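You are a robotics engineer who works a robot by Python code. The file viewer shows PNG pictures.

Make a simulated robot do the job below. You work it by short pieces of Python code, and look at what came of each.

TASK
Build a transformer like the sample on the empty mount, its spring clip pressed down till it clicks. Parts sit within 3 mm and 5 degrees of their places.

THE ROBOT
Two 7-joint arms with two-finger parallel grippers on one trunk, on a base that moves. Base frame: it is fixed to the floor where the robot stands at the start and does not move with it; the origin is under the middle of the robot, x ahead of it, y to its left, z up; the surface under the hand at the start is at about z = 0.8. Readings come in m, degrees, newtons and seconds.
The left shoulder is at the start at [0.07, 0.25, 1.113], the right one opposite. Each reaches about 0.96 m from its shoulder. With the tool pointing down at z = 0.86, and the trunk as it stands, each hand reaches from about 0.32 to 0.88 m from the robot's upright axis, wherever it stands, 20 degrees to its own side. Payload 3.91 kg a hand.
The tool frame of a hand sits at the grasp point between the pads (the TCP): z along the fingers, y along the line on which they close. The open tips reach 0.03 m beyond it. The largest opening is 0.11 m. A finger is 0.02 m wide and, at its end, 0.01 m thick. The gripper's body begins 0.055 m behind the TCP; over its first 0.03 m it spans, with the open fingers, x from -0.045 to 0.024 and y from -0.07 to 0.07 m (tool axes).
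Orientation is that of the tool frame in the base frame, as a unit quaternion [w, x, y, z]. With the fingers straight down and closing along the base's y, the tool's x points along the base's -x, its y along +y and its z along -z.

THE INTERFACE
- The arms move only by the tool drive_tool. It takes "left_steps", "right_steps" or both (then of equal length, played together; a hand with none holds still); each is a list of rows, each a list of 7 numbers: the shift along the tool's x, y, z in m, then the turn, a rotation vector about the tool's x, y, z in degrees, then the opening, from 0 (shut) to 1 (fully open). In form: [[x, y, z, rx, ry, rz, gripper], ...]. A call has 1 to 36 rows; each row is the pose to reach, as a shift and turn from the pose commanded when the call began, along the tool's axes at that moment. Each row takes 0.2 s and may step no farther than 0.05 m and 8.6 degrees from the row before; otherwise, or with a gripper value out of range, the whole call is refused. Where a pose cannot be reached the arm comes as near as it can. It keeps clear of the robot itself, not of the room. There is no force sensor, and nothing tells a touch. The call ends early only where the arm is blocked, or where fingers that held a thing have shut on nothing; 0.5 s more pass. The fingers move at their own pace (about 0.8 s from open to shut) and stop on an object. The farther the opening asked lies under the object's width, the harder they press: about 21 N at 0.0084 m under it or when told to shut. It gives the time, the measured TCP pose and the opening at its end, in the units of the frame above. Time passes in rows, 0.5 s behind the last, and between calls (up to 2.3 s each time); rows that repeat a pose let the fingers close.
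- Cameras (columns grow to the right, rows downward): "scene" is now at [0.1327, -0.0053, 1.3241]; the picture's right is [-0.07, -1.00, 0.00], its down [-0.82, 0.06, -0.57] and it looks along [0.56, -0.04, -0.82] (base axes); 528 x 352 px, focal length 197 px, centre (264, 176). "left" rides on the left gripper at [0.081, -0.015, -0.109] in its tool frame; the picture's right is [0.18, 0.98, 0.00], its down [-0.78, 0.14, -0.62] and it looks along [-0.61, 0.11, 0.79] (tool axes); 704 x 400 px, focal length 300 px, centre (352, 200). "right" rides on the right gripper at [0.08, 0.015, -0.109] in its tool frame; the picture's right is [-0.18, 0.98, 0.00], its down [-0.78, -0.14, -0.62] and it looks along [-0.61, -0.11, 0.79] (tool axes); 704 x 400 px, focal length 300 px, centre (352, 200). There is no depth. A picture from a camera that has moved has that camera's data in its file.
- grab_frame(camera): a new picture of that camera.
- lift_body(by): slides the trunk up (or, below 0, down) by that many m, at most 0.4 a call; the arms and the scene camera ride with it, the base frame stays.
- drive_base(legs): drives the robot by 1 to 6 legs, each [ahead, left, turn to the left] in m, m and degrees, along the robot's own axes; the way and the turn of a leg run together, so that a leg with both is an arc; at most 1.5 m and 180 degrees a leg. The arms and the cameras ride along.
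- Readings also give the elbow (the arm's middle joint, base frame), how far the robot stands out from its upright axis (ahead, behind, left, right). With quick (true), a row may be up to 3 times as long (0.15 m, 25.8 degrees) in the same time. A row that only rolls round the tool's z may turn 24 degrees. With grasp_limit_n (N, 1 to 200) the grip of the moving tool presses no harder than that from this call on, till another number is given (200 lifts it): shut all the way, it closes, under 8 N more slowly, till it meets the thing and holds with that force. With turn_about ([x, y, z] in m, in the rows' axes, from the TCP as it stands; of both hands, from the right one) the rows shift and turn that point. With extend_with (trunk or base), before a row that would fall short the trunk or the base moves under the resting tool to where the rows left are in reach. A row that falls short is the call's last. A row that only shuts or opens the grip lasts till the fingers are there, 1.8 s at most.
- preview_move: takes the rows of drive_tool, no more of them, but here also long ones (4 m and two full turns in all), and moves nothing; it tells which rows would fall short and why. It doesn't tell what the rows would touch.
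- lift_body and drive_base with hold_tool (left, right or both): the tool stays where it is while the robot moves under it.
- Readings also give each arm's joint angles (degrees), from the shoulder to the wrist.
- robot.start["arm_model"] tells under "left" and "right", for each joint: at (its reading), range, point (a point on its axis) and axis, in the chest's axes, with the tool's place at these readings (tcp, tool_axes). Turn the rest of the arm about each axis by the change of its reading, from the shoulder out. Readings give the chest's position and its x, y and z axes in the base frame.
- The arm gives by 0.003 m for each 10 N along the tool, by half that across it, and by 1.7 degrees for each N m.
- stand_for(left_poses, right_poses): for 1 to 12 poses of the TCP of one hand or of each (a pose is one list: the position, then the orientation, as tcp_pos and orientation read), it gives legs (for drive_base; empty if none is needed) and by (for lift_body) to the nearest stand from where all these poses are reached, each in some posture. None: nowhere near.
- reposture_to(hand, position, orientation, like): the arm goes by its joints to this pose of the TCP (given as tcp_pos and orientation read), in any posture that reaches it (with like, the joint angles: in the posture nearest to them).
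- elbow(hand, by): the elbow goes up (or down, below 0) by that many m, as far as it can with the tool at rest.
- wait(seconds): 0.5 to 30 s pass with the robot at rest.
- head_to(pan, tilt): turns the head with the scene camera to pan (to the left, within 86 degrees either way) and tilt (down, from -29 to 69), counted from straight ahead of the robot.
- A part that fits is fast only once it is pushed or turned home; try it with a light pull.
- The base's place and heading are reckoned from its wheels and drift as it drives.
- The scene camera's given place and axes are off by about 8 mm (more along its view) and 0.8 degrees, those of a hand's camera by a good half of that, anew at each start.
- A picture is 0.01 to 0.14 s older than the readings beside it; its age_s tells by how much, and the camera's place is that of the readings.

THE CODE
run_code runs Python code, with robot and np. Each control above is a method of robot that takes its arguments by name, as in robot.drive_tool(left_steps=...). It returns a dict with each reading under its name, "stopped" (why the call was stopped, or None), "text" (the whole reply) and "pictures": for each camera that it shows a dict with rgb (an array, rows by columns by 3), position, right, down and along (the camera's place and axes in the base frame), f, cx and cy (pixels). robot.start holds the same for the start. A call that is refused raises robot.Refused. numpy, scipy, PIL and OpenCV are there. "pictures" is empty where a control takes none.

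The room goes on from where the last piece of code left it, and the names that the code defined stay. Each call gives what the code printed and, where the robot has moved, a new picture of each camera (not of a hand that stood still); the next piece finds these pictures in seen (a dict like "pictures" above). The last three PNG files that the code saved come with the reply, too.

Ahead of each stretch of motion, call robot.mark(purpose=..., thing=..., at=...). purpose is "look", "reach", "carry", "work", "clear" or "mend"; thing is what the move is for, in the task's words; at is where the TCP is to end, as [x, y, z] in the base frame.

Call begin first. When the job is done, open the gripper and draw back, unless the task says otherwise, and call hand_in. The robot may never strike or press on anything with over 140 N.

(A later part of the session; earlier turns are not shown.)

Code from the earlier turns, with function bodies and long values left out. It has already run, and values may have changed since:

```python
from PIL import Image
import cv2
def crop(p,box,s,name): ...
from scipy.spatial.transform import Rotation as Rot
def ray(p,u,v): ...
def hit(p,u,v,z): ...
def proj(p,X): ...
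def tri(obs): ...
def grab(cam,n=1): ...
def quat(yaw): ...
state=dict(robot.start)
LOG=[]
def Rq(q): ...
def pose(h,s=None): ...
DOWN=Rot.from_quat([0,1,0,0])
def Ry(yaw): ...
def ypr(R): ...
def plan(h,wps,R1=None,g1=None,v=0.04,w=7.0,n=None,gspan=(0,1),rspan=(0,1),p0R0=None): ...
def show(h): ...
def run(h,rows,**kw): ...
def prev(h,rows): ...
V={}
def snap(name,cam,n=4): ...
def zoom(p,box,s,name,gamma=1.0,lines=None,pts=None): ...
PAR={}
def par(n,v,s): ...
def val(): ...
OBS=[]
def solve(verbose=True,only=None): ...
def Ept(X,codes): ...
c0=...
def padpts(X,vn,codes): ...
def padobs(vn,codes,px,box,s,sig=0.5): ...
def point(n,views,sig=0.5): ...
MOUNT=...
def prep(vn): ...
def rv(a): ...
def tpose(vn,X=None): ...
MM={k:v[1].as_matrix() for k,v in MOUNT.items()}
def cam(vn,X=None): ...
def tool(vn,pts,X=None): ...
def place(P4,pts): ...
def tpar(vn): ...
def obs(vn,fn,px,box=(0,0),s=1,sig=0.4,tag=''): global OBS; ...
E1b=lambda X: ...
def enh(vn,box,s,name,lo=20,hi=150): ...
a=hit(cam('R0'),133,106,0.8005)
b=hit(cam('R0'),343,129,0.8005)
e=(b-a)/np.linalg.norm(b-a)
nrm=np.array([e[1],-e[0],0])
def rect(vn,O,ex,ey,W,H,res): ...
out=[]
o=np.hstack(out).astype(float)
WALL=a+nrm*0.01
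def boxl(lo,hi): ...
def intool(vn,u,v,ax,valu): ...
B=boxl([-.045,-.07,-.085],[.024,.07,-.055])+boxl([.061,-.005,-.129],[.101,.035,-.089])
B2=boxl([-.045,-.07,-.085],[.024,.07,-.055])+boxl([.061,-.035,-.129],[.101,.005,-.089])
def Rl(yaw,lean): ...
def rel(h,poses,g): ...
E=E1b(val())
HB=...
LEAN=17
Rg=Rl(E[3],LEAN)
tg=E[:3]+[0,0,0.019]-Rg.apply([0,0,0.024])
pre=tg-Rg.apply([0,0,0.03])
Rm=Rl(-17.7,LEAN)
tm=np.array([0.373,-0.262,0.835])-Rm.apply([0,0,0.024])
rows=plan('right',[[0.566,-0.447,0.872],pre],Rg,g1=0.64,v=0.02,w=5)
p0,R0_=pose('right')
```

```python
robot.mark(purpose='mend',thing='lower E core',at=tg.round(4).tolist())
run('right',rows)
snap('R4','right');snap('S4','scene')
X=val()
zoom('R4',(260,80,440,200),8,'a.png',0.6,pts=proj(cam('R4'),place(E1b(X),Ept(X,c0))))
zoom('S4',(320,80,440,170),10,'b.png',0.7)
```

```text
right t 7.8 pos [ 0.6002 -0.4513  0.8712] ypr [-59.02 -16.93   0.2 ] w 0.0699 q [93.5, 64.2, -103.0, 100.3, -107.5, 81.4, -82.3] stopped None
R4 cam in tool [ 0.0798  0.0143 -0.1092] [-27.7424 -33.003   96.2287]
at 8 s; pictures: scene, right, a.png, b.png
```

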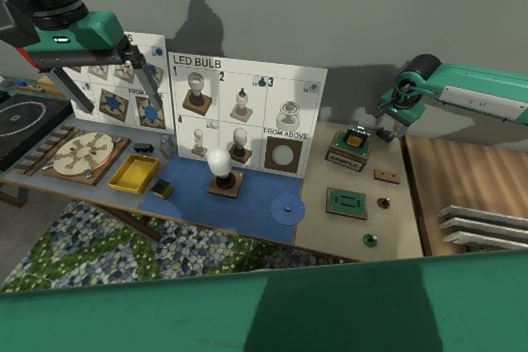

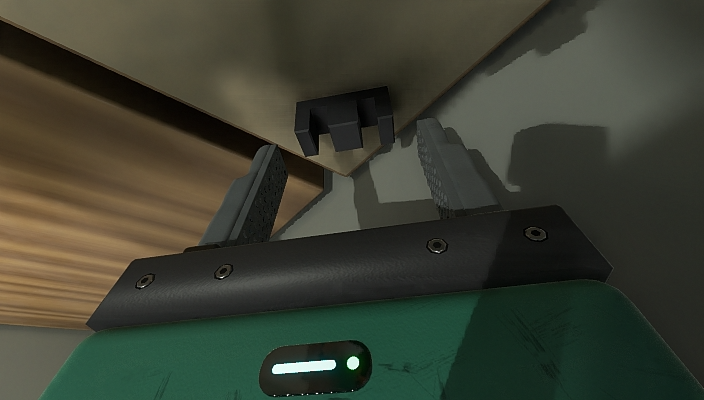

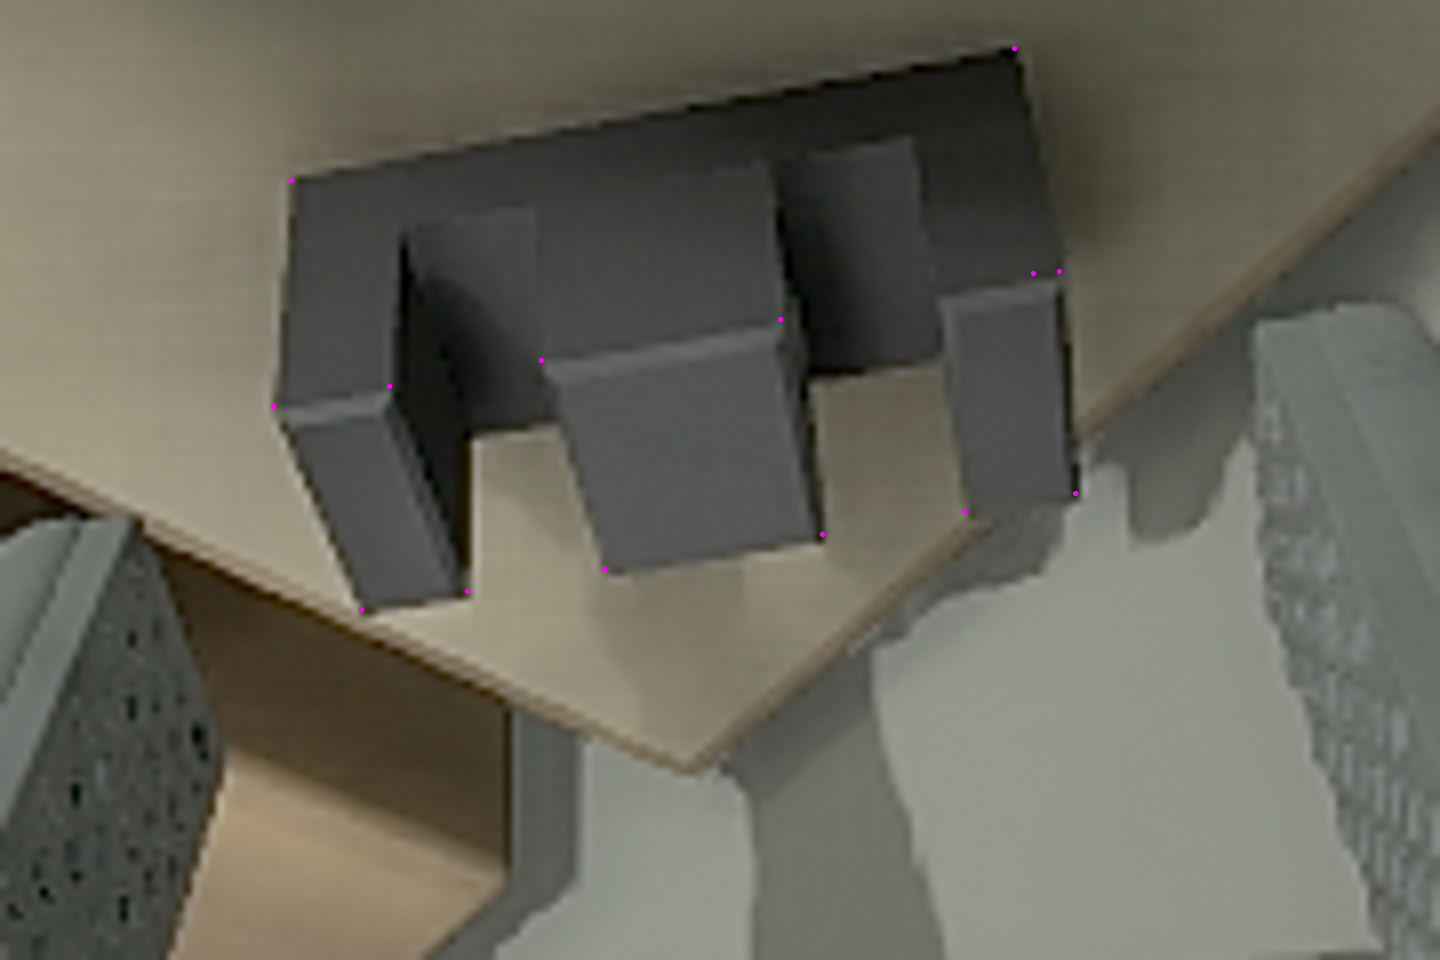

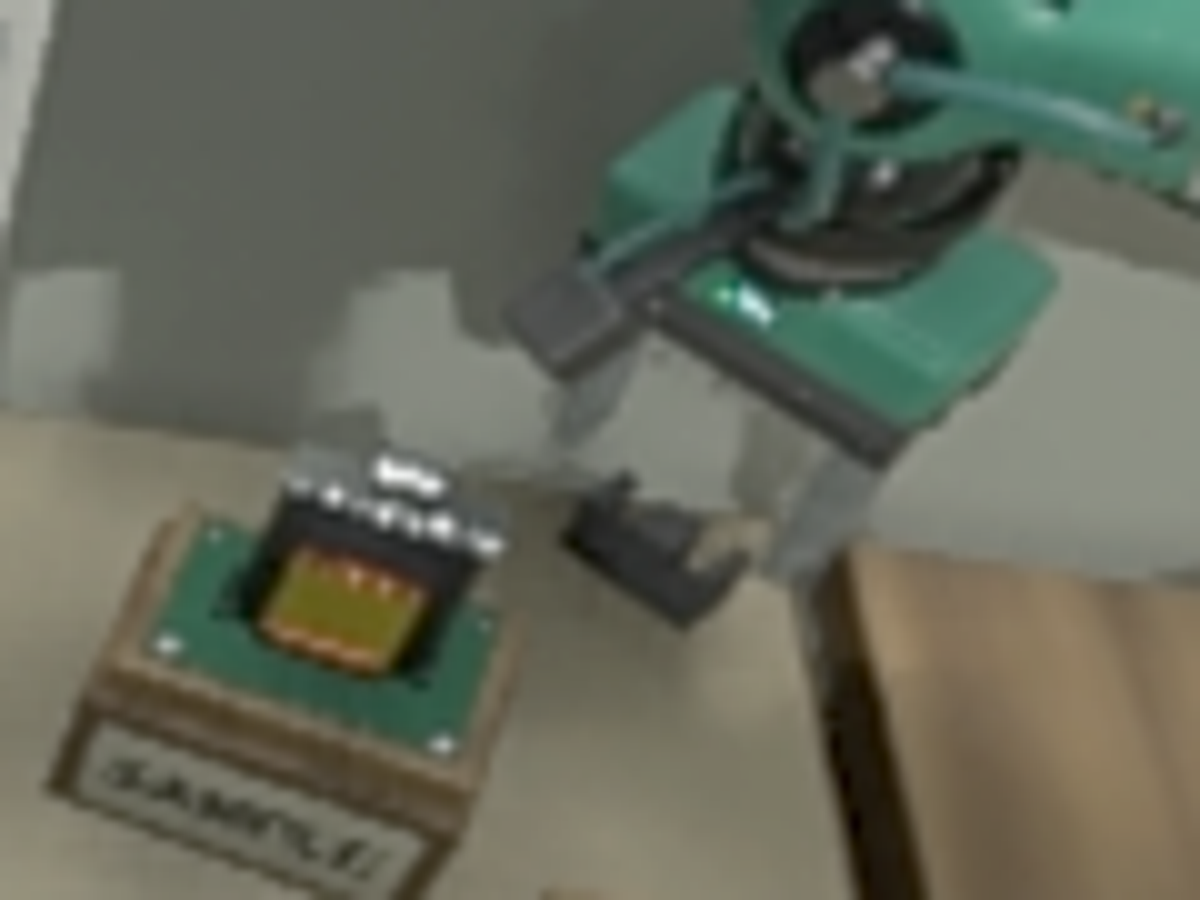

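```python
cn=[(-1,-3,0),(-1,3,0),(-1,-3,1),(-1,-2,1),(-1,-1,1),(-1,1,1),(-1,2,1),(-1,3,1)]
obs('R4',lambda X:place(E1b(X),Ept(X,cn)),[(291,179),(1018,46),(274,408),(392,387),(542,362),(783,320),(938,297),(1064,272)],(260,80),8,tag='E1')
padobs('R4',[(1,-1),(-1,-1),(1,1)],[(137,515),(226,758),(1252,325)],(260,80),8)
obs('R4',lambda X:X['p_tabc'][None],[(690,779)],(260,80),8,0.7,tag='tabc')
solve(False);X=val();E=E1b(X);print(E,X['c_right'],X['Ed'])
Rg=Rl(E[3],LEAN); tg=E[:3]+[0,0,0.019]-Rg.apply([0,0,0.024])
t,R=tpose('R4');d=tg-t;print(d);assert np.linalg.norm(d)<0.035
p0,_=pose('right')
robot.mark(purpose='mend',thing='lower E core',at=tg.round(4).tolist())
rows=plan('right',[p0+d],Rg,n=3)
rows=np.vstack([rows,rows[-1],np.r_[rows[-1,:6],0.35]])
run('right',rows,grasp_limit_n=15)
snap('R5','right');zoom('R5',(260,80,440,220),8,'a.png',0.6,pts=proj(cam('R5'),place(E1b(X),Ept(X,cn))))
```

```text
[  0.6074  -0.4654   0.8002 -59.2836] [ 0.0028  0.004   0.0028 -0.3457 -0.0551  0.0608] [0.0548 0.0208 0.0251 0.0167 0.0084]
[ 0.0031 -0.008  -0.029 ]
right t 9.8 pos [ 0.6037 -0.4582  0.8419] ypr [-59.37 -17.06  -0.2 ] w 0.0546 q [90.6, 63.6, -103.8, 98.3, -109.1, 78.7, -82.0] stopped None
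R5 cam in tool [ 0.0798  0.0144 -0.108 ] [-27.6659 -32.9864  96.1875]
at 10 s; pictures: scene, right, a.png
```

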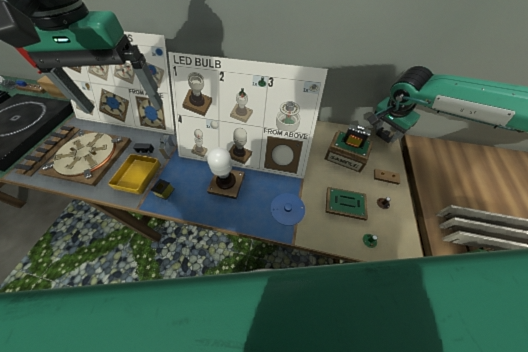

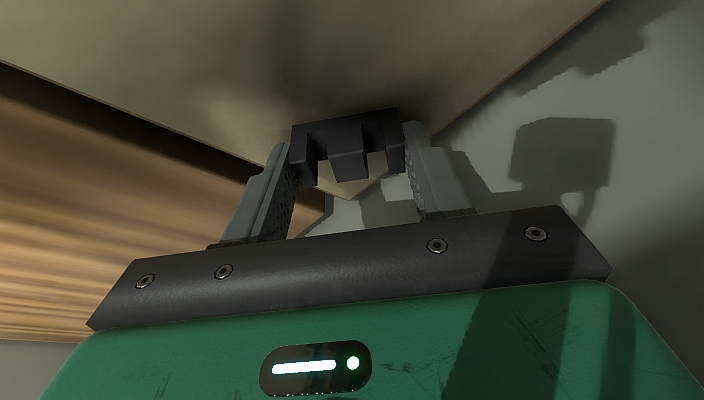

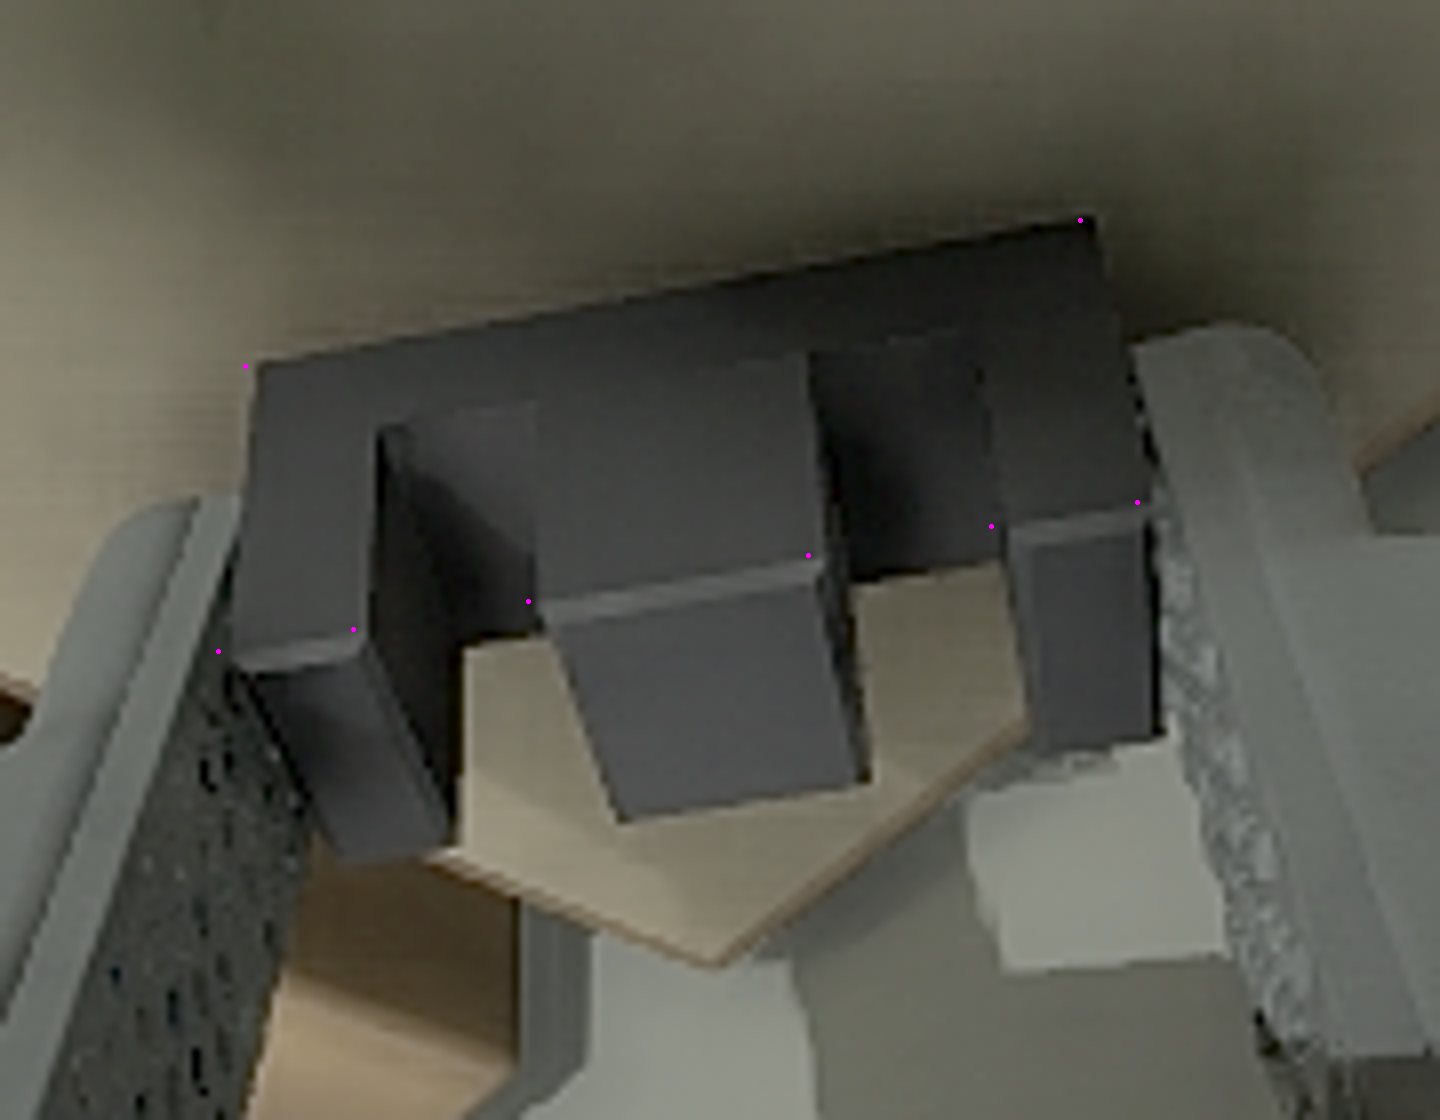

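```python
robot.mark(purpose='carry',thing='lower E core',at=tm.round(4).tolist())
r=robot.lift_body(by=0.17); state.update(r); LOG.append(r); show('right'); show('left')
SC=np.array([0.533,-0.301,0.89])
def fakecam(h,t,R):
    Rc=R.as_matrix()@MM[h]; return dict(position=t+R.apply(MOUNT[h][0]),right=Rc[:,0],down=Rc[:,1],along=Rc[:,2],f=300.4,cx=352,cy=200)
for pos,yaw in [([0.52,-0.40,1.015],-45),([0.49,-0.375,1.01],-40),([0.46,-0.35,1.0],-35),([0.44,-0.33,0.98],-30)]:
    print(pos,proj(fakecam('right',np.array(pos),Rl(yaw,LEAN)),np.array([SC,SC+[0,0,.04]])))
prev('right',rel('right',[([0.48,-0.37,1.0],Rl(-40,LEAN)),([0.42,-0.31,0.96],Rl(-27,LEAN)),(tm+[0,0,0.05],Rm),(tm,Rm)],0.35))
print(proj(fakecam('right',tm+[0,0,0.04],Rm),np.array([[0.373,-0.262,0.815],[0.3322,-0.2953,0.815],[0.3573,-0.2121,0.815]])))
```

```text
right t 12.6 pos [ 0.6039 -0.4567  1.0102] ypr [-59.21 -17.06  -0.23] w 0.0546 q [91.4, 63.4, -104.8, 98.4, -108.8, 78.5, -81.8] stopped None
left t 12.6 pos [0.4473 0.2256 1.2948] ypr [0.   0.23 0.  ] w 0.1102 q [96.1, 49.4, -62.5, 119.2, 110.6, -115.4, 75.4] stopped None
[0.52, -0.4, 1.015] [[ 476.0074 -100.0224]
 [ 503.3452  -77.2798]]
[0.49, -0.375, 1.01] [[474.5845   3.0731]
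 [495.9554  35.7594]]
[0.46, -0.35, 1.0] [[464.9084  80.1375]
 [481.5827 116.5963]]
[0.44, -0.33, 0.98] [[452.1517 136.7132]
 [466.0493 176.3401]]
4 every row is in reach
[[348.4459  94.5014]
 [263.281   65.6369]
 [416.983   32.5706]]
at 13 s; pictures: scene, right, left
```

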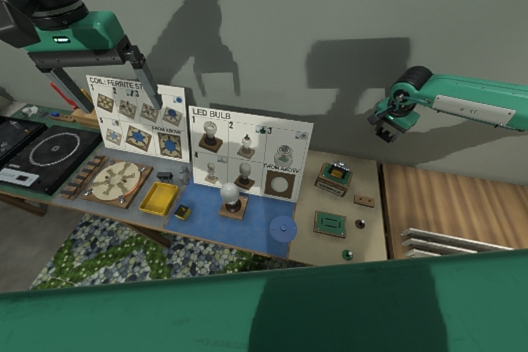

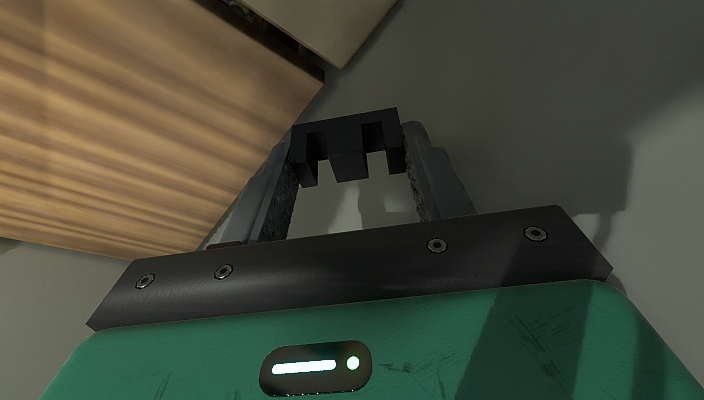

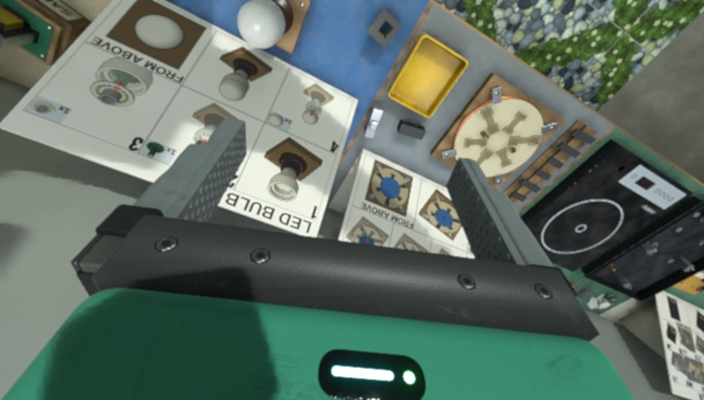

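```python
snap('L1','left',6);snap('S5','scene',6);snap('R6','right')
pos=[0.462,-0.345,0.975];print(proj(fakecam('right',np.array(pos),Rl(-38,LEAN)),np.array([SC,SC+[0,0,.04]])))
robot.mark(purpose='carry',thing='lower E core',at=tm.round(4).tolist())
rows=plan('right',[[0.53,-0.402,1.0],pos],Rl(-38,LEAN))
run('right',rows)
snap('R7','right',6);zoom('R7',(400,30,600,200),7,'a.png',0.65)
```

```text
L1 cam in tool [ 0.0804 -0.0138 -0.1082] [-31.5683 -26.4565  76.5751]
R6 cam in tool [ 0.0786  0.0141 -0.1087] [-27.5143 -33.1383  96.2644]
[[469.9662  99.3895]
 [488.8355 141.7151]]
right t 14.3 pos [ 0.4641 -0.3467  0.9767] ypr [-38.42 -17.06   0.34] w 0.0546 q [87.0, 68.7, -109.0, 128.4, -122.2, 77.3, -75.4] stopped None
R7 cam in tool [ 0.0805  0.013  -0.1083] [-27.5502 -33.1733  95.9512]
at 14 s; pictures: scene, right, a.png
```

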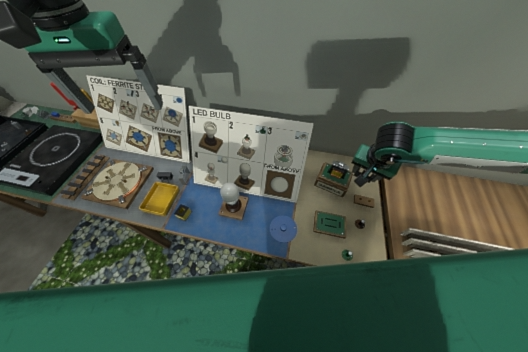

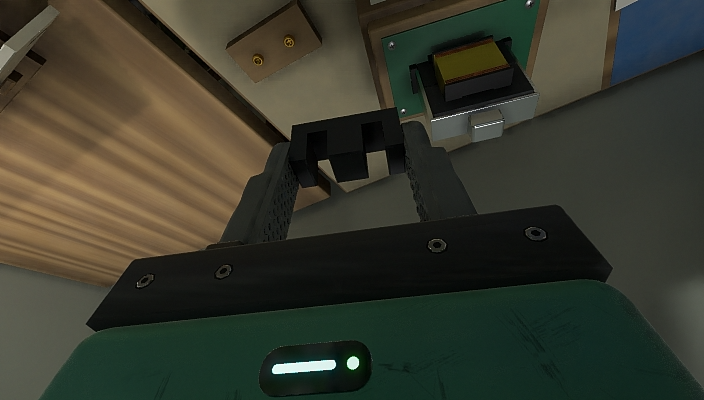

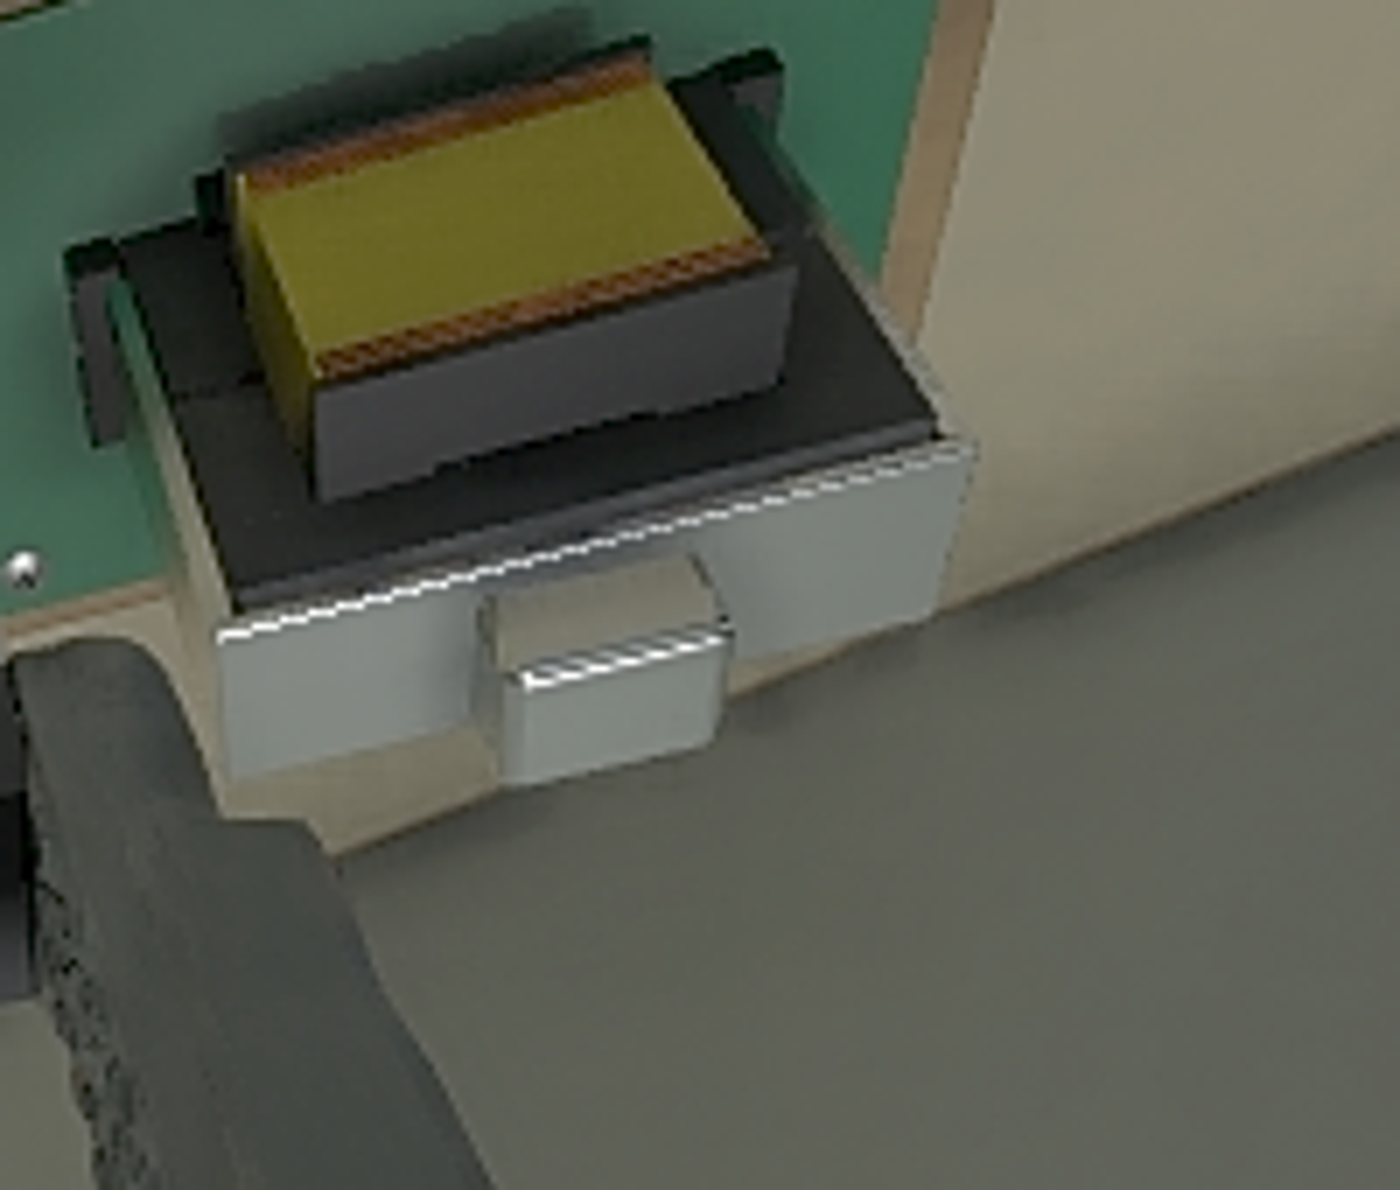

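```python
par('SM',[.533,-.301,.864,-32.4],[.01,.01,.01,5]); par('scr',[.029,.042,.001],[.005,.005,.0005])
par('Cd',[.009,.029,.056,.005,.008,.068],.005) # clip half width, half length, top height; knob half x, half y, top
par('Bd',[.021,.018,.009,.043],.005) # bobbin half x, half y, bottom, top
par('Ht',[.0525],.003)
def sq(a,b,z,codes): return [[sx*a,sy*b,z] for sx,sy in codes]
NL,NR,FL,FR=(-1,-1),(-1,1),(1,-1),(1,1)
OBS=[o for o in OBS if o[4] not in('ss1','ss2')]; del PAR['p_ss1'],PAR['p_ss2']
obs('R0',lambda X:place(X['SM'],sq(*X['scr'],[FL,FR])),[(499,61),(890,224)],(90,0),5,tag='ss')
obs('R1',lambda X:place(X['SM'],sq(*X['scr'],[FL,FR])),[(906,97),(1220,18)],(100,0),3,tag='ss')
obs('S0',lambda X:place(X['SM'],sq(*X['scr'],[FL,FR,NL,NR])),[(581,329),(259,221),(532,473),(197,358)],(320,115),12,tag='ss')
obs('R7',lambda X:place(X['SM'],sq(*X['scr'],[FL,NL,NR])),[(403.3,111.4),(392,44.7),(529,4)],sig=0.6,tag='ss')
obs('R7',lambda X:place(X['SM'],sq(*X['Cd'][:3],[NL,NR,FL,FR])),[(217,638),(977,445),(228,782),(937,617)],(400,30),7,tag='clip')
obs('R0',lambda X:place(X['SM'],sq(*X['Cd'][:3],[NR,FR])),[(800,45),(783,158)],(90,0),5,tag='clip')
obs('R1',lambda X:place(X['SM'],sq(*X['Cd'][:3],[FL])),[(984,37)],(100,0),3,tag='clip')
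obs('R7',lambda X:place(X['SM'],sq(*X['Cd'][3:],[NL,NR,FL,FR])),[(505,678),(735,628),(503,787),(715,743)],(400,30),7,0.7,tag='knob')
obs('R0',lambda X:place(X['SM'],sq(*X['Cd'][3:],[FL,FR])),[(545,62),(645,102)],(90,0),5,0.8,tag='knob')
obs('R7',lambda X:place(X['SM'],sq(*X['Bd'][[0,1,3]],[NL,NR])+sq(*X['Bd'][:3],[NL,NR])),[(316,392),(798,265),(222,162),(645,35)],(400,30),7,tag='bob')
obs('R1',lambda X:place(X['SM'],sq(*X['Bd'][[0,1,3]],[FL,FR])),[(1030,75),(1195,35)],(100,0),3,tag='bob')
obs('R7',lambda X:place(X['SM'],sq(X['Ed'][1]/2,X['Ed'][0]/2,X['Ht'][0],[NL,NR])+sq(X['Ed'][1]/2,X['Ed'][0]/2,X['Ht'][0]/2,[NL,NR])+sq(X['Ed'][1]/2,X['Ed'][0]/2,0,[NL])),[(230,592),(940,415),(169,398),(815,228),(118,240)],(400,30),7,tag='core')
solve()
robot.mark(purpose='carry',thing='lower E core',at=tm.round(4).tolist())
M0=hit(cam('S0'),290+344/6,100+614/6,0.816);print(M0)
tm=np.array([M0[0],M0[1],0.835])-Rm.apply([0,0,0.024])
rows=plan('right',[[0.405,-0.295,0.93],tm+[0,0,0.035]],Rm)
run('right',rows)
snap('R8','right',6);zoom('R8',(250,20,450,190),7,'a.png',0.65)
```

```text
c_right [ 0.0026  0.0046  0.0017 -0.3102  0.031   0.0646] +- [0.0004 0.001  0.0013 0.1471 0.1229 0.0935]
c_left [ 0. -0.  0.  0.  0.  0.] +- [0.003 0.003 0.005 0.4   0.4   0.4  ]
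c_scene [-0.0015  0.0038  0.0055 -0.5525 -0.4863  0.2924] +- [0.004  0.0047 0.0071 0.4594 0.4008 0.4354]
f_right [1.0003] +- [0.0019]
f_left [1.] +- [0.002]
f_scene [1.0001] +- [0.002]
Ed [0.055  0.0208 0.0252 0.0167 0.0084] +- [0.0002 0.0001 0.0003 0.0002 0.0001]
E1 [  0.5467  -0.4432   0.8008 -48.4692] +- [0.0006 0.0007 0.0016 0.1961]
pad [0.0095 0.0298 0.0008] +- [0.0001 0.0015 0.0002]
p_tabc [ 0.6323 -0.528   0.8012] +- [0.0012 0.0023 0.0027]
E1b [  0.6075  -0.4653 -59.26  ] +- [0.0006 0.0008 0.2693]
SM [  0.5335  -0.3016   0.8667 -32.2447] +- [0.0006 0.0005 0.0016 0.1744]
scr [ 0.028   0.0418 -0.0002] +- [0.0002 0.0002 0.0005]
Cd [0.009  0.0298 0.0566 0.0065 0.0086 0.067 ] +- [0.0001 0.0002 0.0005 0.0003 0.0002 0.0006]
Bd [0.021  0.0184 0.0093 0.0449] +- [0.0002 0.0001 0.0006 0.0006]
Ht [0.0537] +- [0.0006]
[('R0', 'E1', 0.3), ('R1', 'E1', 0.27), ('R1', 'pad', 0.89), ('R0', 'tabc', 0.23), ('R1', 'tabc', 0.52), ('S0', 'tabc', 0.08), ('R2', 'E1', 0.31), ('R2', 'pad', 0.59), ('R3', 'E1', 0.22), ('R3', 'pad', 0.22), ('R4', 'E1', 0.13), ('R4', 'pad', 0.32), ('R4', 'tabc', 0.31), ('R0', 'ss', 0.25), ('R1', 'ss', 0.21), ('S0', 'ss', 0.1), ('R7', 'ss', 0.51), ('R7', 'clip', 0.4), ('R0', 'clip', 0.68), ('R1', 'clip', 0.49), ('R7', 'knob', 0.35), ('R0', 'knob', 0.37), ('R7', 'bob', 0.28), ('R1', 'bob', 0.25), ('R7', 'core', 0.3)]
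[ 0.3618 -0.2494  0.816 ]
right t 16.0 pos [ 0.3528 -0.2503  0.8931] ypr [-17.49 -16.59   0.34] w 0.0546 q [73.1, 57.9, -118.2, 139.2, -146.4, 76.9, -67.4] stopped None
R8 cam in tool [ 0.0814  0.0152 -0.1092] [-27.6106 -33.2206  96.1969]
at 16 s; pictures: scene, right, a.png
```

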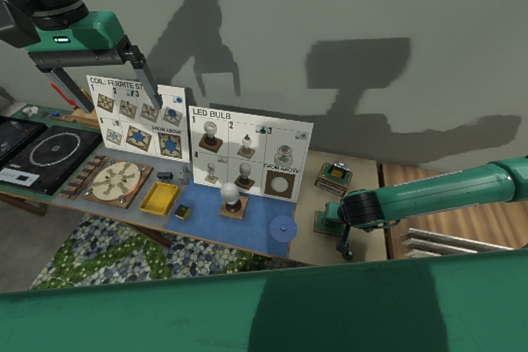

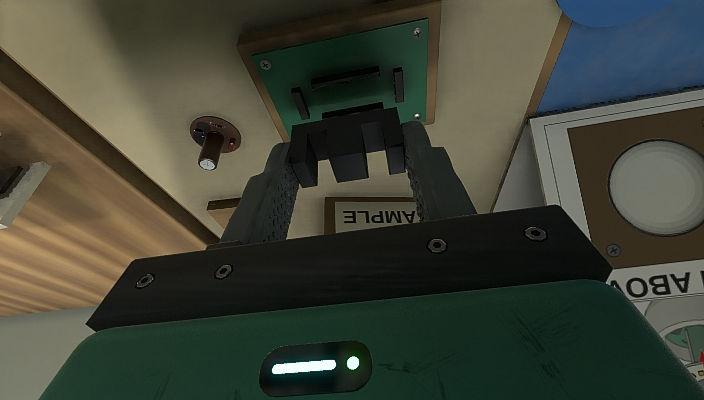

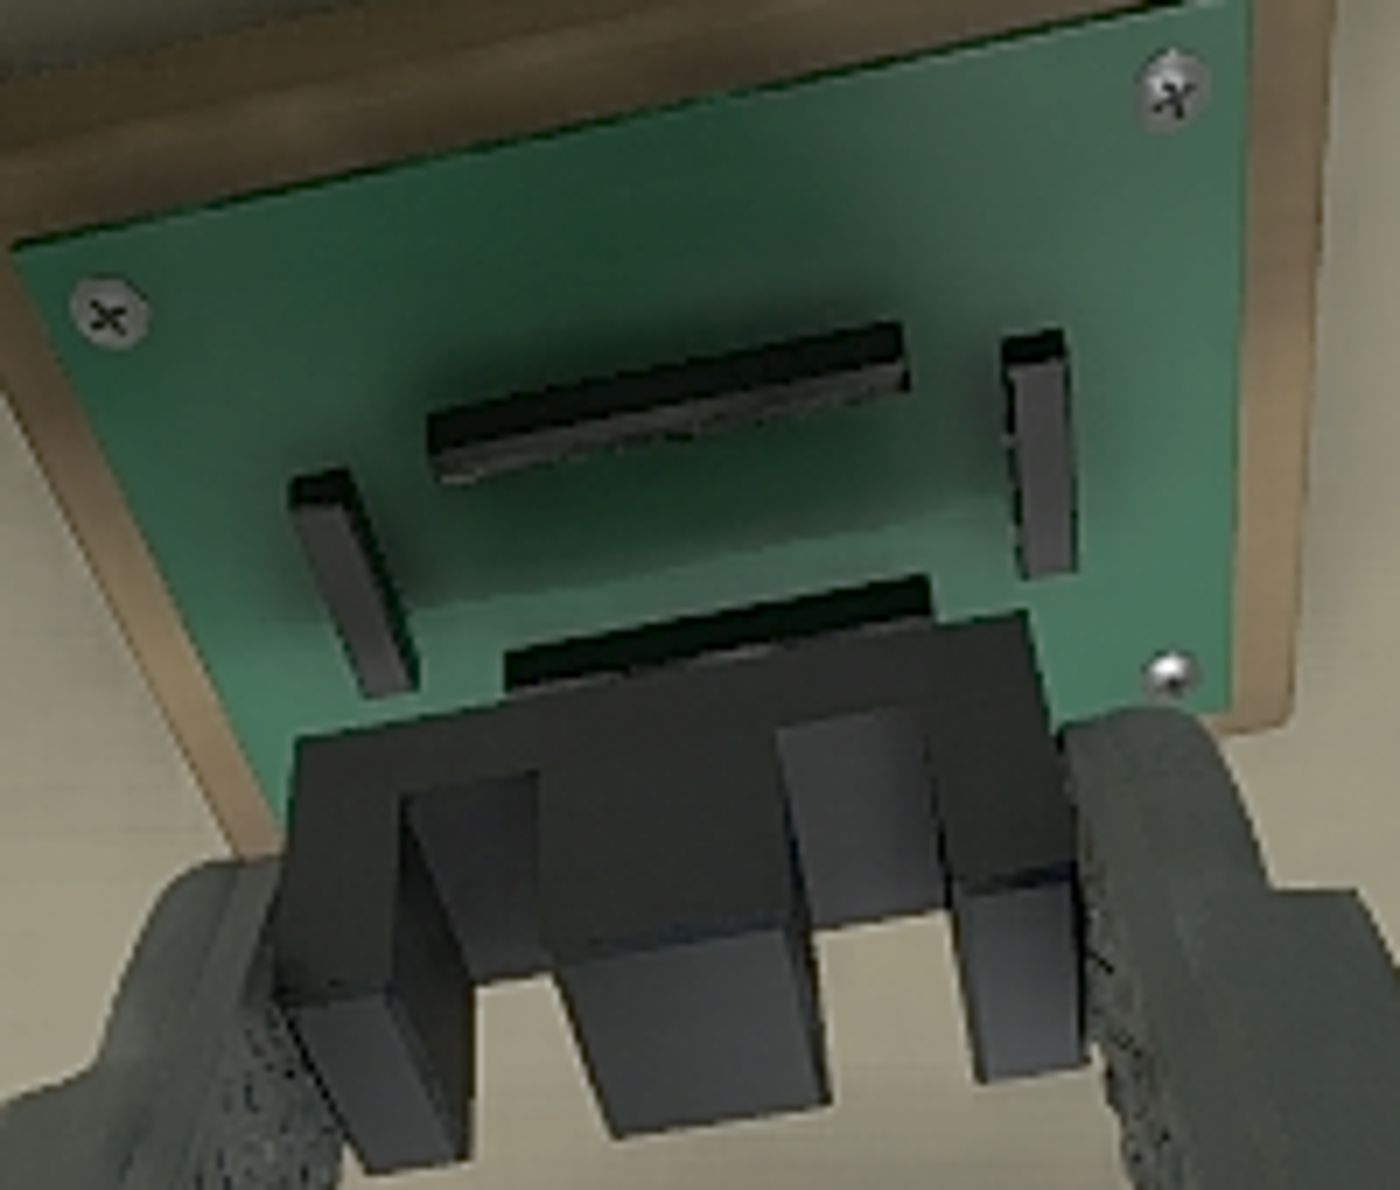

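```python
par('M',[.362,-.249,.816,-17.7],[.01,.01,.01,5]); par('pcb',[.033,.047],.005)
par('Md',[.011,.014,.019,.028,.032,.011,.004],.004) # rail inner, outer, half len; stop inner, outer, half len, height
bx=(250,20)
obs('R8',lambda X:place(X['M'],sq(*X['scr'],[NL,NR,FR])+sq(*X['pcb'],0,[NL,FR])),[(109,314),(1173,91),(1169,677),(12,253),(1232,708)],bx,7,tag='ms')
obs('S0',lambda X:place(X['M'],sq(*X['scr'],[FR,FL,NL,NR])),[(254,543),(434,579),(440,687),(248,649)],(290,100),6,tag='ms')
obs('R1',lambda X:place(X['SM'],sq(*X['pcb'],0,[FL,FR])),[(888,126),(1242,37)],(100,0),3,0.6,tag='pcb')
def mpts(X):
    ri,ro,rl,si,so,sl,h=X['Md']
    return [[-ro,-rl,0],[-ro,rl,0],[ri,-rl,0],[ri,rl,0],[-sl,-so,0],[-sl,-si,0],[-sl,si,0],[-sl,so,0],[-sl,-so,h],[sl,-so,h],[-sl,so,h],[sl,so,h]]
obs('R8',lambda X:place(X['M'],mpts(X)),[(424,415),(899,319),(502,652),(929,574),(286,481),(348,466),(1000,340),(1062,328),(292,515),(364,701),(1067,360),(1077,572)],bx,7,tag='md')
obs('R7',lambda X:place(X['SM'],np.array(mpts(X))[[4,8,9,7,10]]),[(62,252),(70,280),(92,448),(772,45),(785,72)],(400,30),7,0.6,tag='md')
# part in hand: pose in the tool frame = nominal * small change
HELD={}
def hold(n,vn,P4,sig=[.002,.0007,.002,.4,1.,.4]):
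    t,R=tpose(vn); HELD[n]=(R.T@(np.array(P4[:3])-t),R.T@rv([0,0,P4[3]])); par('h_'+n,np.zeros(6),sig)
def hpose(n,X=None):
    X=X or val(); t,R=HELD[n]; h=X['h_'+n]; return t+R@h[:3],R@rv(h[3:])
def held(n,vn,pts,X):
    t,R=hpose(n,X); return tool(vn,np.array(pts,float)@R.T+t,X)
hold('E1','R5',E1b(val()))
obs('R8',lambda X:held('E1','R8',Ept(X,cn),X),[(295,737),(1027,612),(272,989),(388,968),(540,946),(785,905),(945,880),(1072,858)],bx,7,tag='held')
px5=[(256,366),(1094,216),(230,653),(365,631),(539,602),(820,555),(1003,528),(1148,503)]
obs('R5',lambda X:held('E1','R5',Ept(X,cn),X),px5,(260,80),8,tag='held')
obs('R5',lambda X:X['p_tabc'][None],[(716,971)],(260,80),8,0.7,tag='tabc')
solve()
def relto(n,vn,P4):
    t,R=tpose(vn); th,Rh=hpose(n); Rp=rv([0,0,P4[3]])
    o=Rp.T@(t+R@th-np.array(P4[:3])); a=Rot.from_matrix(Rp.T@R@Rh).as_rotvec(degrees=True); print(n,vn,'offset mm',(o*1000).round(2),'deg',a.round(2)); return o,a
relto('E1','R5',E1b(val()));relto('E1','R8',val()['M'])
```

```text
c_right [ 0.0027  0.0046  0.0017 -0.334  -0.0094  0.0559] +- [0.0003 0.0009 0.0011 0.139  0.1149 0.0889]
c_left [-0.  0.  0.  0.  0.  0.] +- [0.003 0.003 0.005 0.4   0.4   0.4  ]
c_scene [-0.0009  0.0038  0.0053 -0.6268 -0.5049  0.1599] +- [0.0036 0.0043 0.0042 0.3903 0.3674 0.2849]
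f_right [1.0004] +- [0.0019]
f_left [1.] +- [0.002]
f_scene [1.0001] +- [0.002]
Ed [0.0551 0.0208 0.0252 0.0168 0.0084] +- [0.0002 0.0001 0.0002 0.0001 0.0001]
E1 [  0.5468  -0.4435   0.8006 -48.4764] +- [0.0006 0.0006 0.0012 0.1929]
pad [0.0095 0.0296 0.0007] +- [0.0001 0.0013 0.0002]
p_tabc [ 0.6329 -0.5288  0.8002] +- [0.001  0.0021 0.0021]
E1b [  0.6076  -0.4655 -59.2594] +- [0.0006 0.0008 0.2665]
SM [  0.5337  -0.3018   0.866  -32.2115] +- [0.0005 0.0005 0.0012 0.1626]
scr [0.028  0.0419 0.0003] +- [0.0002 0.0002 0.0003]
Cd [0.009  0.0298 0.057  0.0065 0.0086 0.0674] +- [0.0001 0.0001 0.0004 0.0003 0.0002 0.0005]
Bd [0.021  0.0184 0.0096 0.0453] +- [0.0002 0.0001 0.0005 0.0004]
Ht [0.0541] +- [0.0004]
M [  0.3619  -0.2496   0.8162 -17.1843] +- [0.0008 0.0007 0.0013 0.1812]
pcb [0.0338 0.0478] +- [0.0002 0.0003]
Md [0.0113 0.0139 0.0201 0.028  0.0331 0.0103 0.0047] +- [0.0003 0.0002 0.0002 0.0002 0.0002 0.0001 0.0003]
h_E1 [ 0.0001  0.0006 -0.0002  0.2589  0.3209  0.2665] +- [0.0007 0.0002 0.0011 0.2088 0.4789 0.2391]
[('R0', 'E1', 0.3), ('R1', 'E1', 0.27), ('R1', 'pad', 0.9), ('R0', 'tabc', 0.16), ('R1', 'tabc', 0.52), ('S0', 'tabc', 0.18), ('R2', 'E1', 0.31), ('R2', 'pad', 0.59), ('R3', 'E1', 0.22), ('R3', 'pad', 0.21), ('R4', 'E1', 0.13), ('R4', 'pad', 0.32), ('R4', 'tabc', 0.39), ('R0', 'ss', 0.23), ('R1', 'ss', 0.24), ('S0', 'ss', 0.1), ('R7', 'ss', 0.67), ('R7', 'clip', 0.38), ('R0', 'clip', 0.68), ('R1', 'clip', 0.45), ('R7', 'knob', 0.35), ('R0', 'knob', 0.36), ('R7', 'bob', 0.3), ('R1', 'bob', 0.27), ('R7', 'core', 0.38), ('R8', 'ms', 0.32), ('S0', 'ms', 0.12), ('R1', 'pcb', 0.21), ('R8', 'md', 0.26), ('R7', 'md', 0.26), ('R8', 'held', 0.22), ('R5', 'held', 0.18), ('R5', 'tabc', 0.17)]
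E1 R5 offset mm [-0.02  0.35  0.13] deg [0.26 0.32 0.26]
E1 R8 offset mm [-1.47 -2.52 35.91] deg [0.7  0.73 0.14]
at 16 s; pictures: none, as the robot has not moved
```

```python
def goal(n,P4,off=(0,0,0)):
    th,Rh=hpose(n); Rp=rv([0,0,P4[3]]); R=Rp@Rh.T; return np.array(P4[:3])+Rp@np.array(off,float)-R@th,Rot.from_matrix(R)
def est(vn):
    t,R=tpose(vn); return t,Rot.from_matrix(R)
M=val()['M']
t1,R1=goal('E1',M,[0,0,0.009])
rows=plan('right',[t1],R1,n=4,p0R0=est('R8'))
run('right',rows)
snap('R9','right',6);X=val()
zoom('R9',(240,20,450,190),7,'a.png',0.6,pts=proj(cam('R9'),place(M,mpts(X)+sq(*X['scr'],[NL,NR,FR]))))
relto('E1','R9',M)
```

```text
right t 17.1 pos [ 0.3536 -0.246   0.8652] ypr [-17.27 -17.53  -0.48] w 0.0546 q [69.8, 55.3, -119.0, 136.0, -150.3, 76.8, -65.7] stopped None
R9 cam in tool [ 0.0806  0.0151 -0.1094] [-27.6317 -33.2322  96.0558]
E1 R9 offset mm [-0.98  1.12  8.33] deg [-0.15 -0.22  0.2 ]
at 17 s; pictures: scene, right, a.png
```

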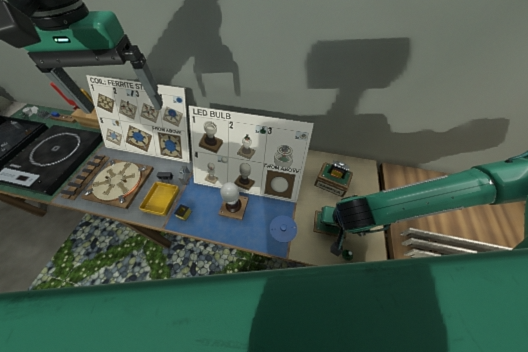

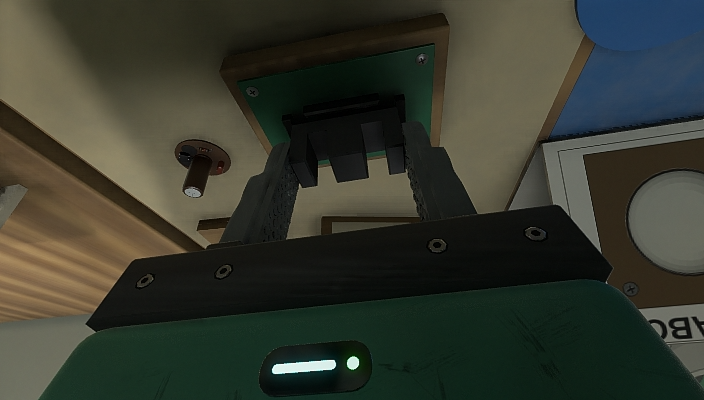

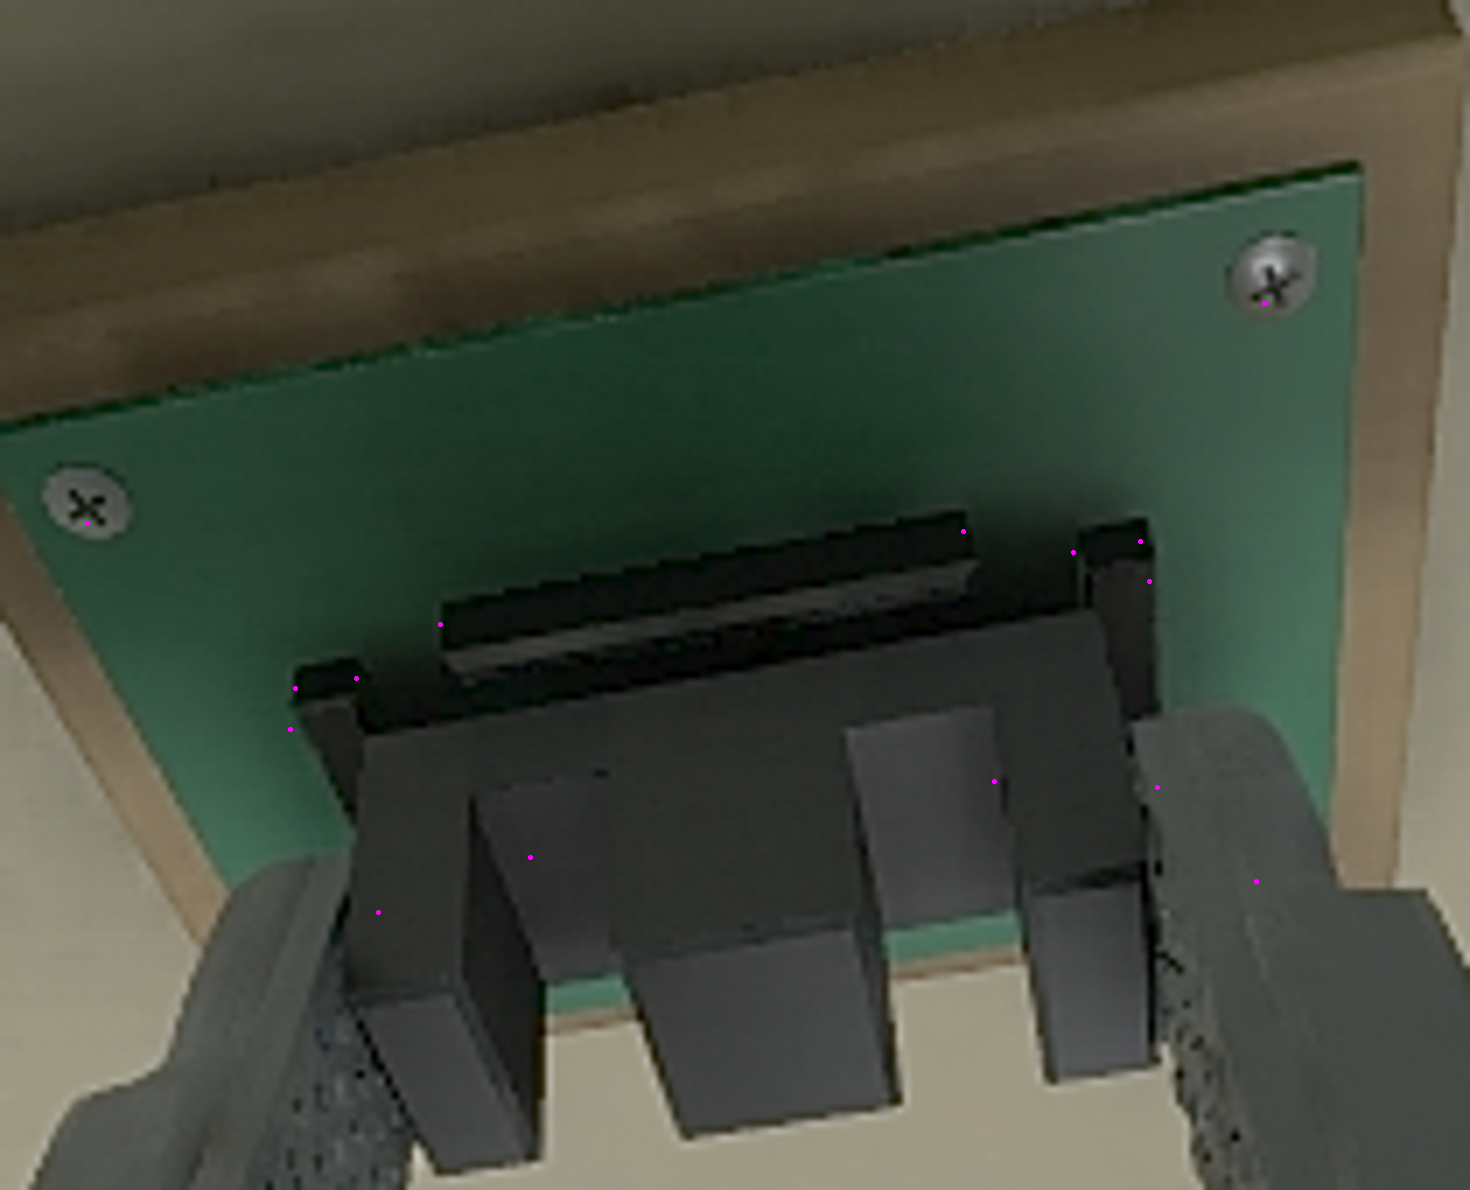

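```python
bx=(240,20)
obs('R9',lambda X:place(X['M'],sq(*X['scr'],[NL,NR])+sq(*X['pcb'],0,[NR])),[(87,504),(1273,280),(1364,172)],bx,7,tag='ms')
obs('R9',lambda X:place(X['M'],np.array(mpts(X))[[0,1,4,5,6,7,8,10]]),[(439,605),(967,509),(293,669),(357,657),(1079,531),(1147,518),(289,708),(1156,557)],bx,7,tag='md')
obs('R9',lambda X:held('E1','R9',Ept(X,cn),X),[(365,737),(1097,612),(342,989),(458,968),(610,946),(855,905),(1015,880),(1142,858)],bx,7,tag='held')
point('led',dict(R8=(206.8,164),R9=(192.3,191.8),S0=(290+589/6,100+595/6)),0.7)
solve(False);X=val();print(X['M'],X['v_R8'],X['v_R9'],X['h_E1'])
relto('E1','R8',X['M']);relto('E1','R9',X['M'])
print([ (rv([0,0,X['M'][3]]).T@(hit(cam('R9'),240+u/7,20+v/7,X['M'][2])-X['M'][:3])) for u,v in[(590,1010),(950,955)]],X['pcb'])
```

```text
[  0.3613  -0.2491   0.8159 -17.1529] [-0.0005  0.0005 -0.0002 -0.0089  0.0137 -0.0116] [ 0.0007 -0.0005  0.0002  0.0011 -0.0132  0.0097] [ 0.0002  0.0006 -0.0003  0.3468  0.3446  0.3195]
E1 R8 offset mm [-1.42 -2.51 35.86] deg [0.79 0.77 0.18]
E1 R9 offset mm [0.58 0.61 8.71] deg [-0.06 -0.21  0.21]
[array([ 0.0337, -0.0207,  0.    ]), array([0.0338, 0.0135, 0.    ])] [0.0338 0.0478]
at 17 s; pictures: none, as the robot has not moved
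```

```python
M=val()['M']
t0,R0_=est('R9')
ta,Ra=goal('E1',M,[0,0,0.0055]);tb,Rb=goal('E1',M,[0,0,-0.0004])
rows=plan('right',[ta,tb],Rb,n=4,p0R0=(t0,R0_),rspan=(0,0.4))
run('right',rows)
snap('R10','right',6);X=val()
zoom('R10',(230,40,450,200),7,'a.png',0.55,pts=proj(cam('R10'),held('E1','R10',Ept(X,cn),X)))
relto('E1','R10',M)
```

```text
right t 18.3 pos [ 0.3551 -0.246   0.8577] ypr [-17.27 -17.64  -0.47] w 0.0546 q [68.9, 55.1, -119.3, 135.0, -151.4, 76.1, -65.5] stopped None
R10 cam in tool [ 0.0813  0.0124 -0.1096] [-27.6652 -33.3364  96.1166]
E1 R10 offset mm [ 1.02 -0.13  1.07] deg [-0.04 -0.37  0.16]
at 18 s; pictures: scene, right, a.png
```

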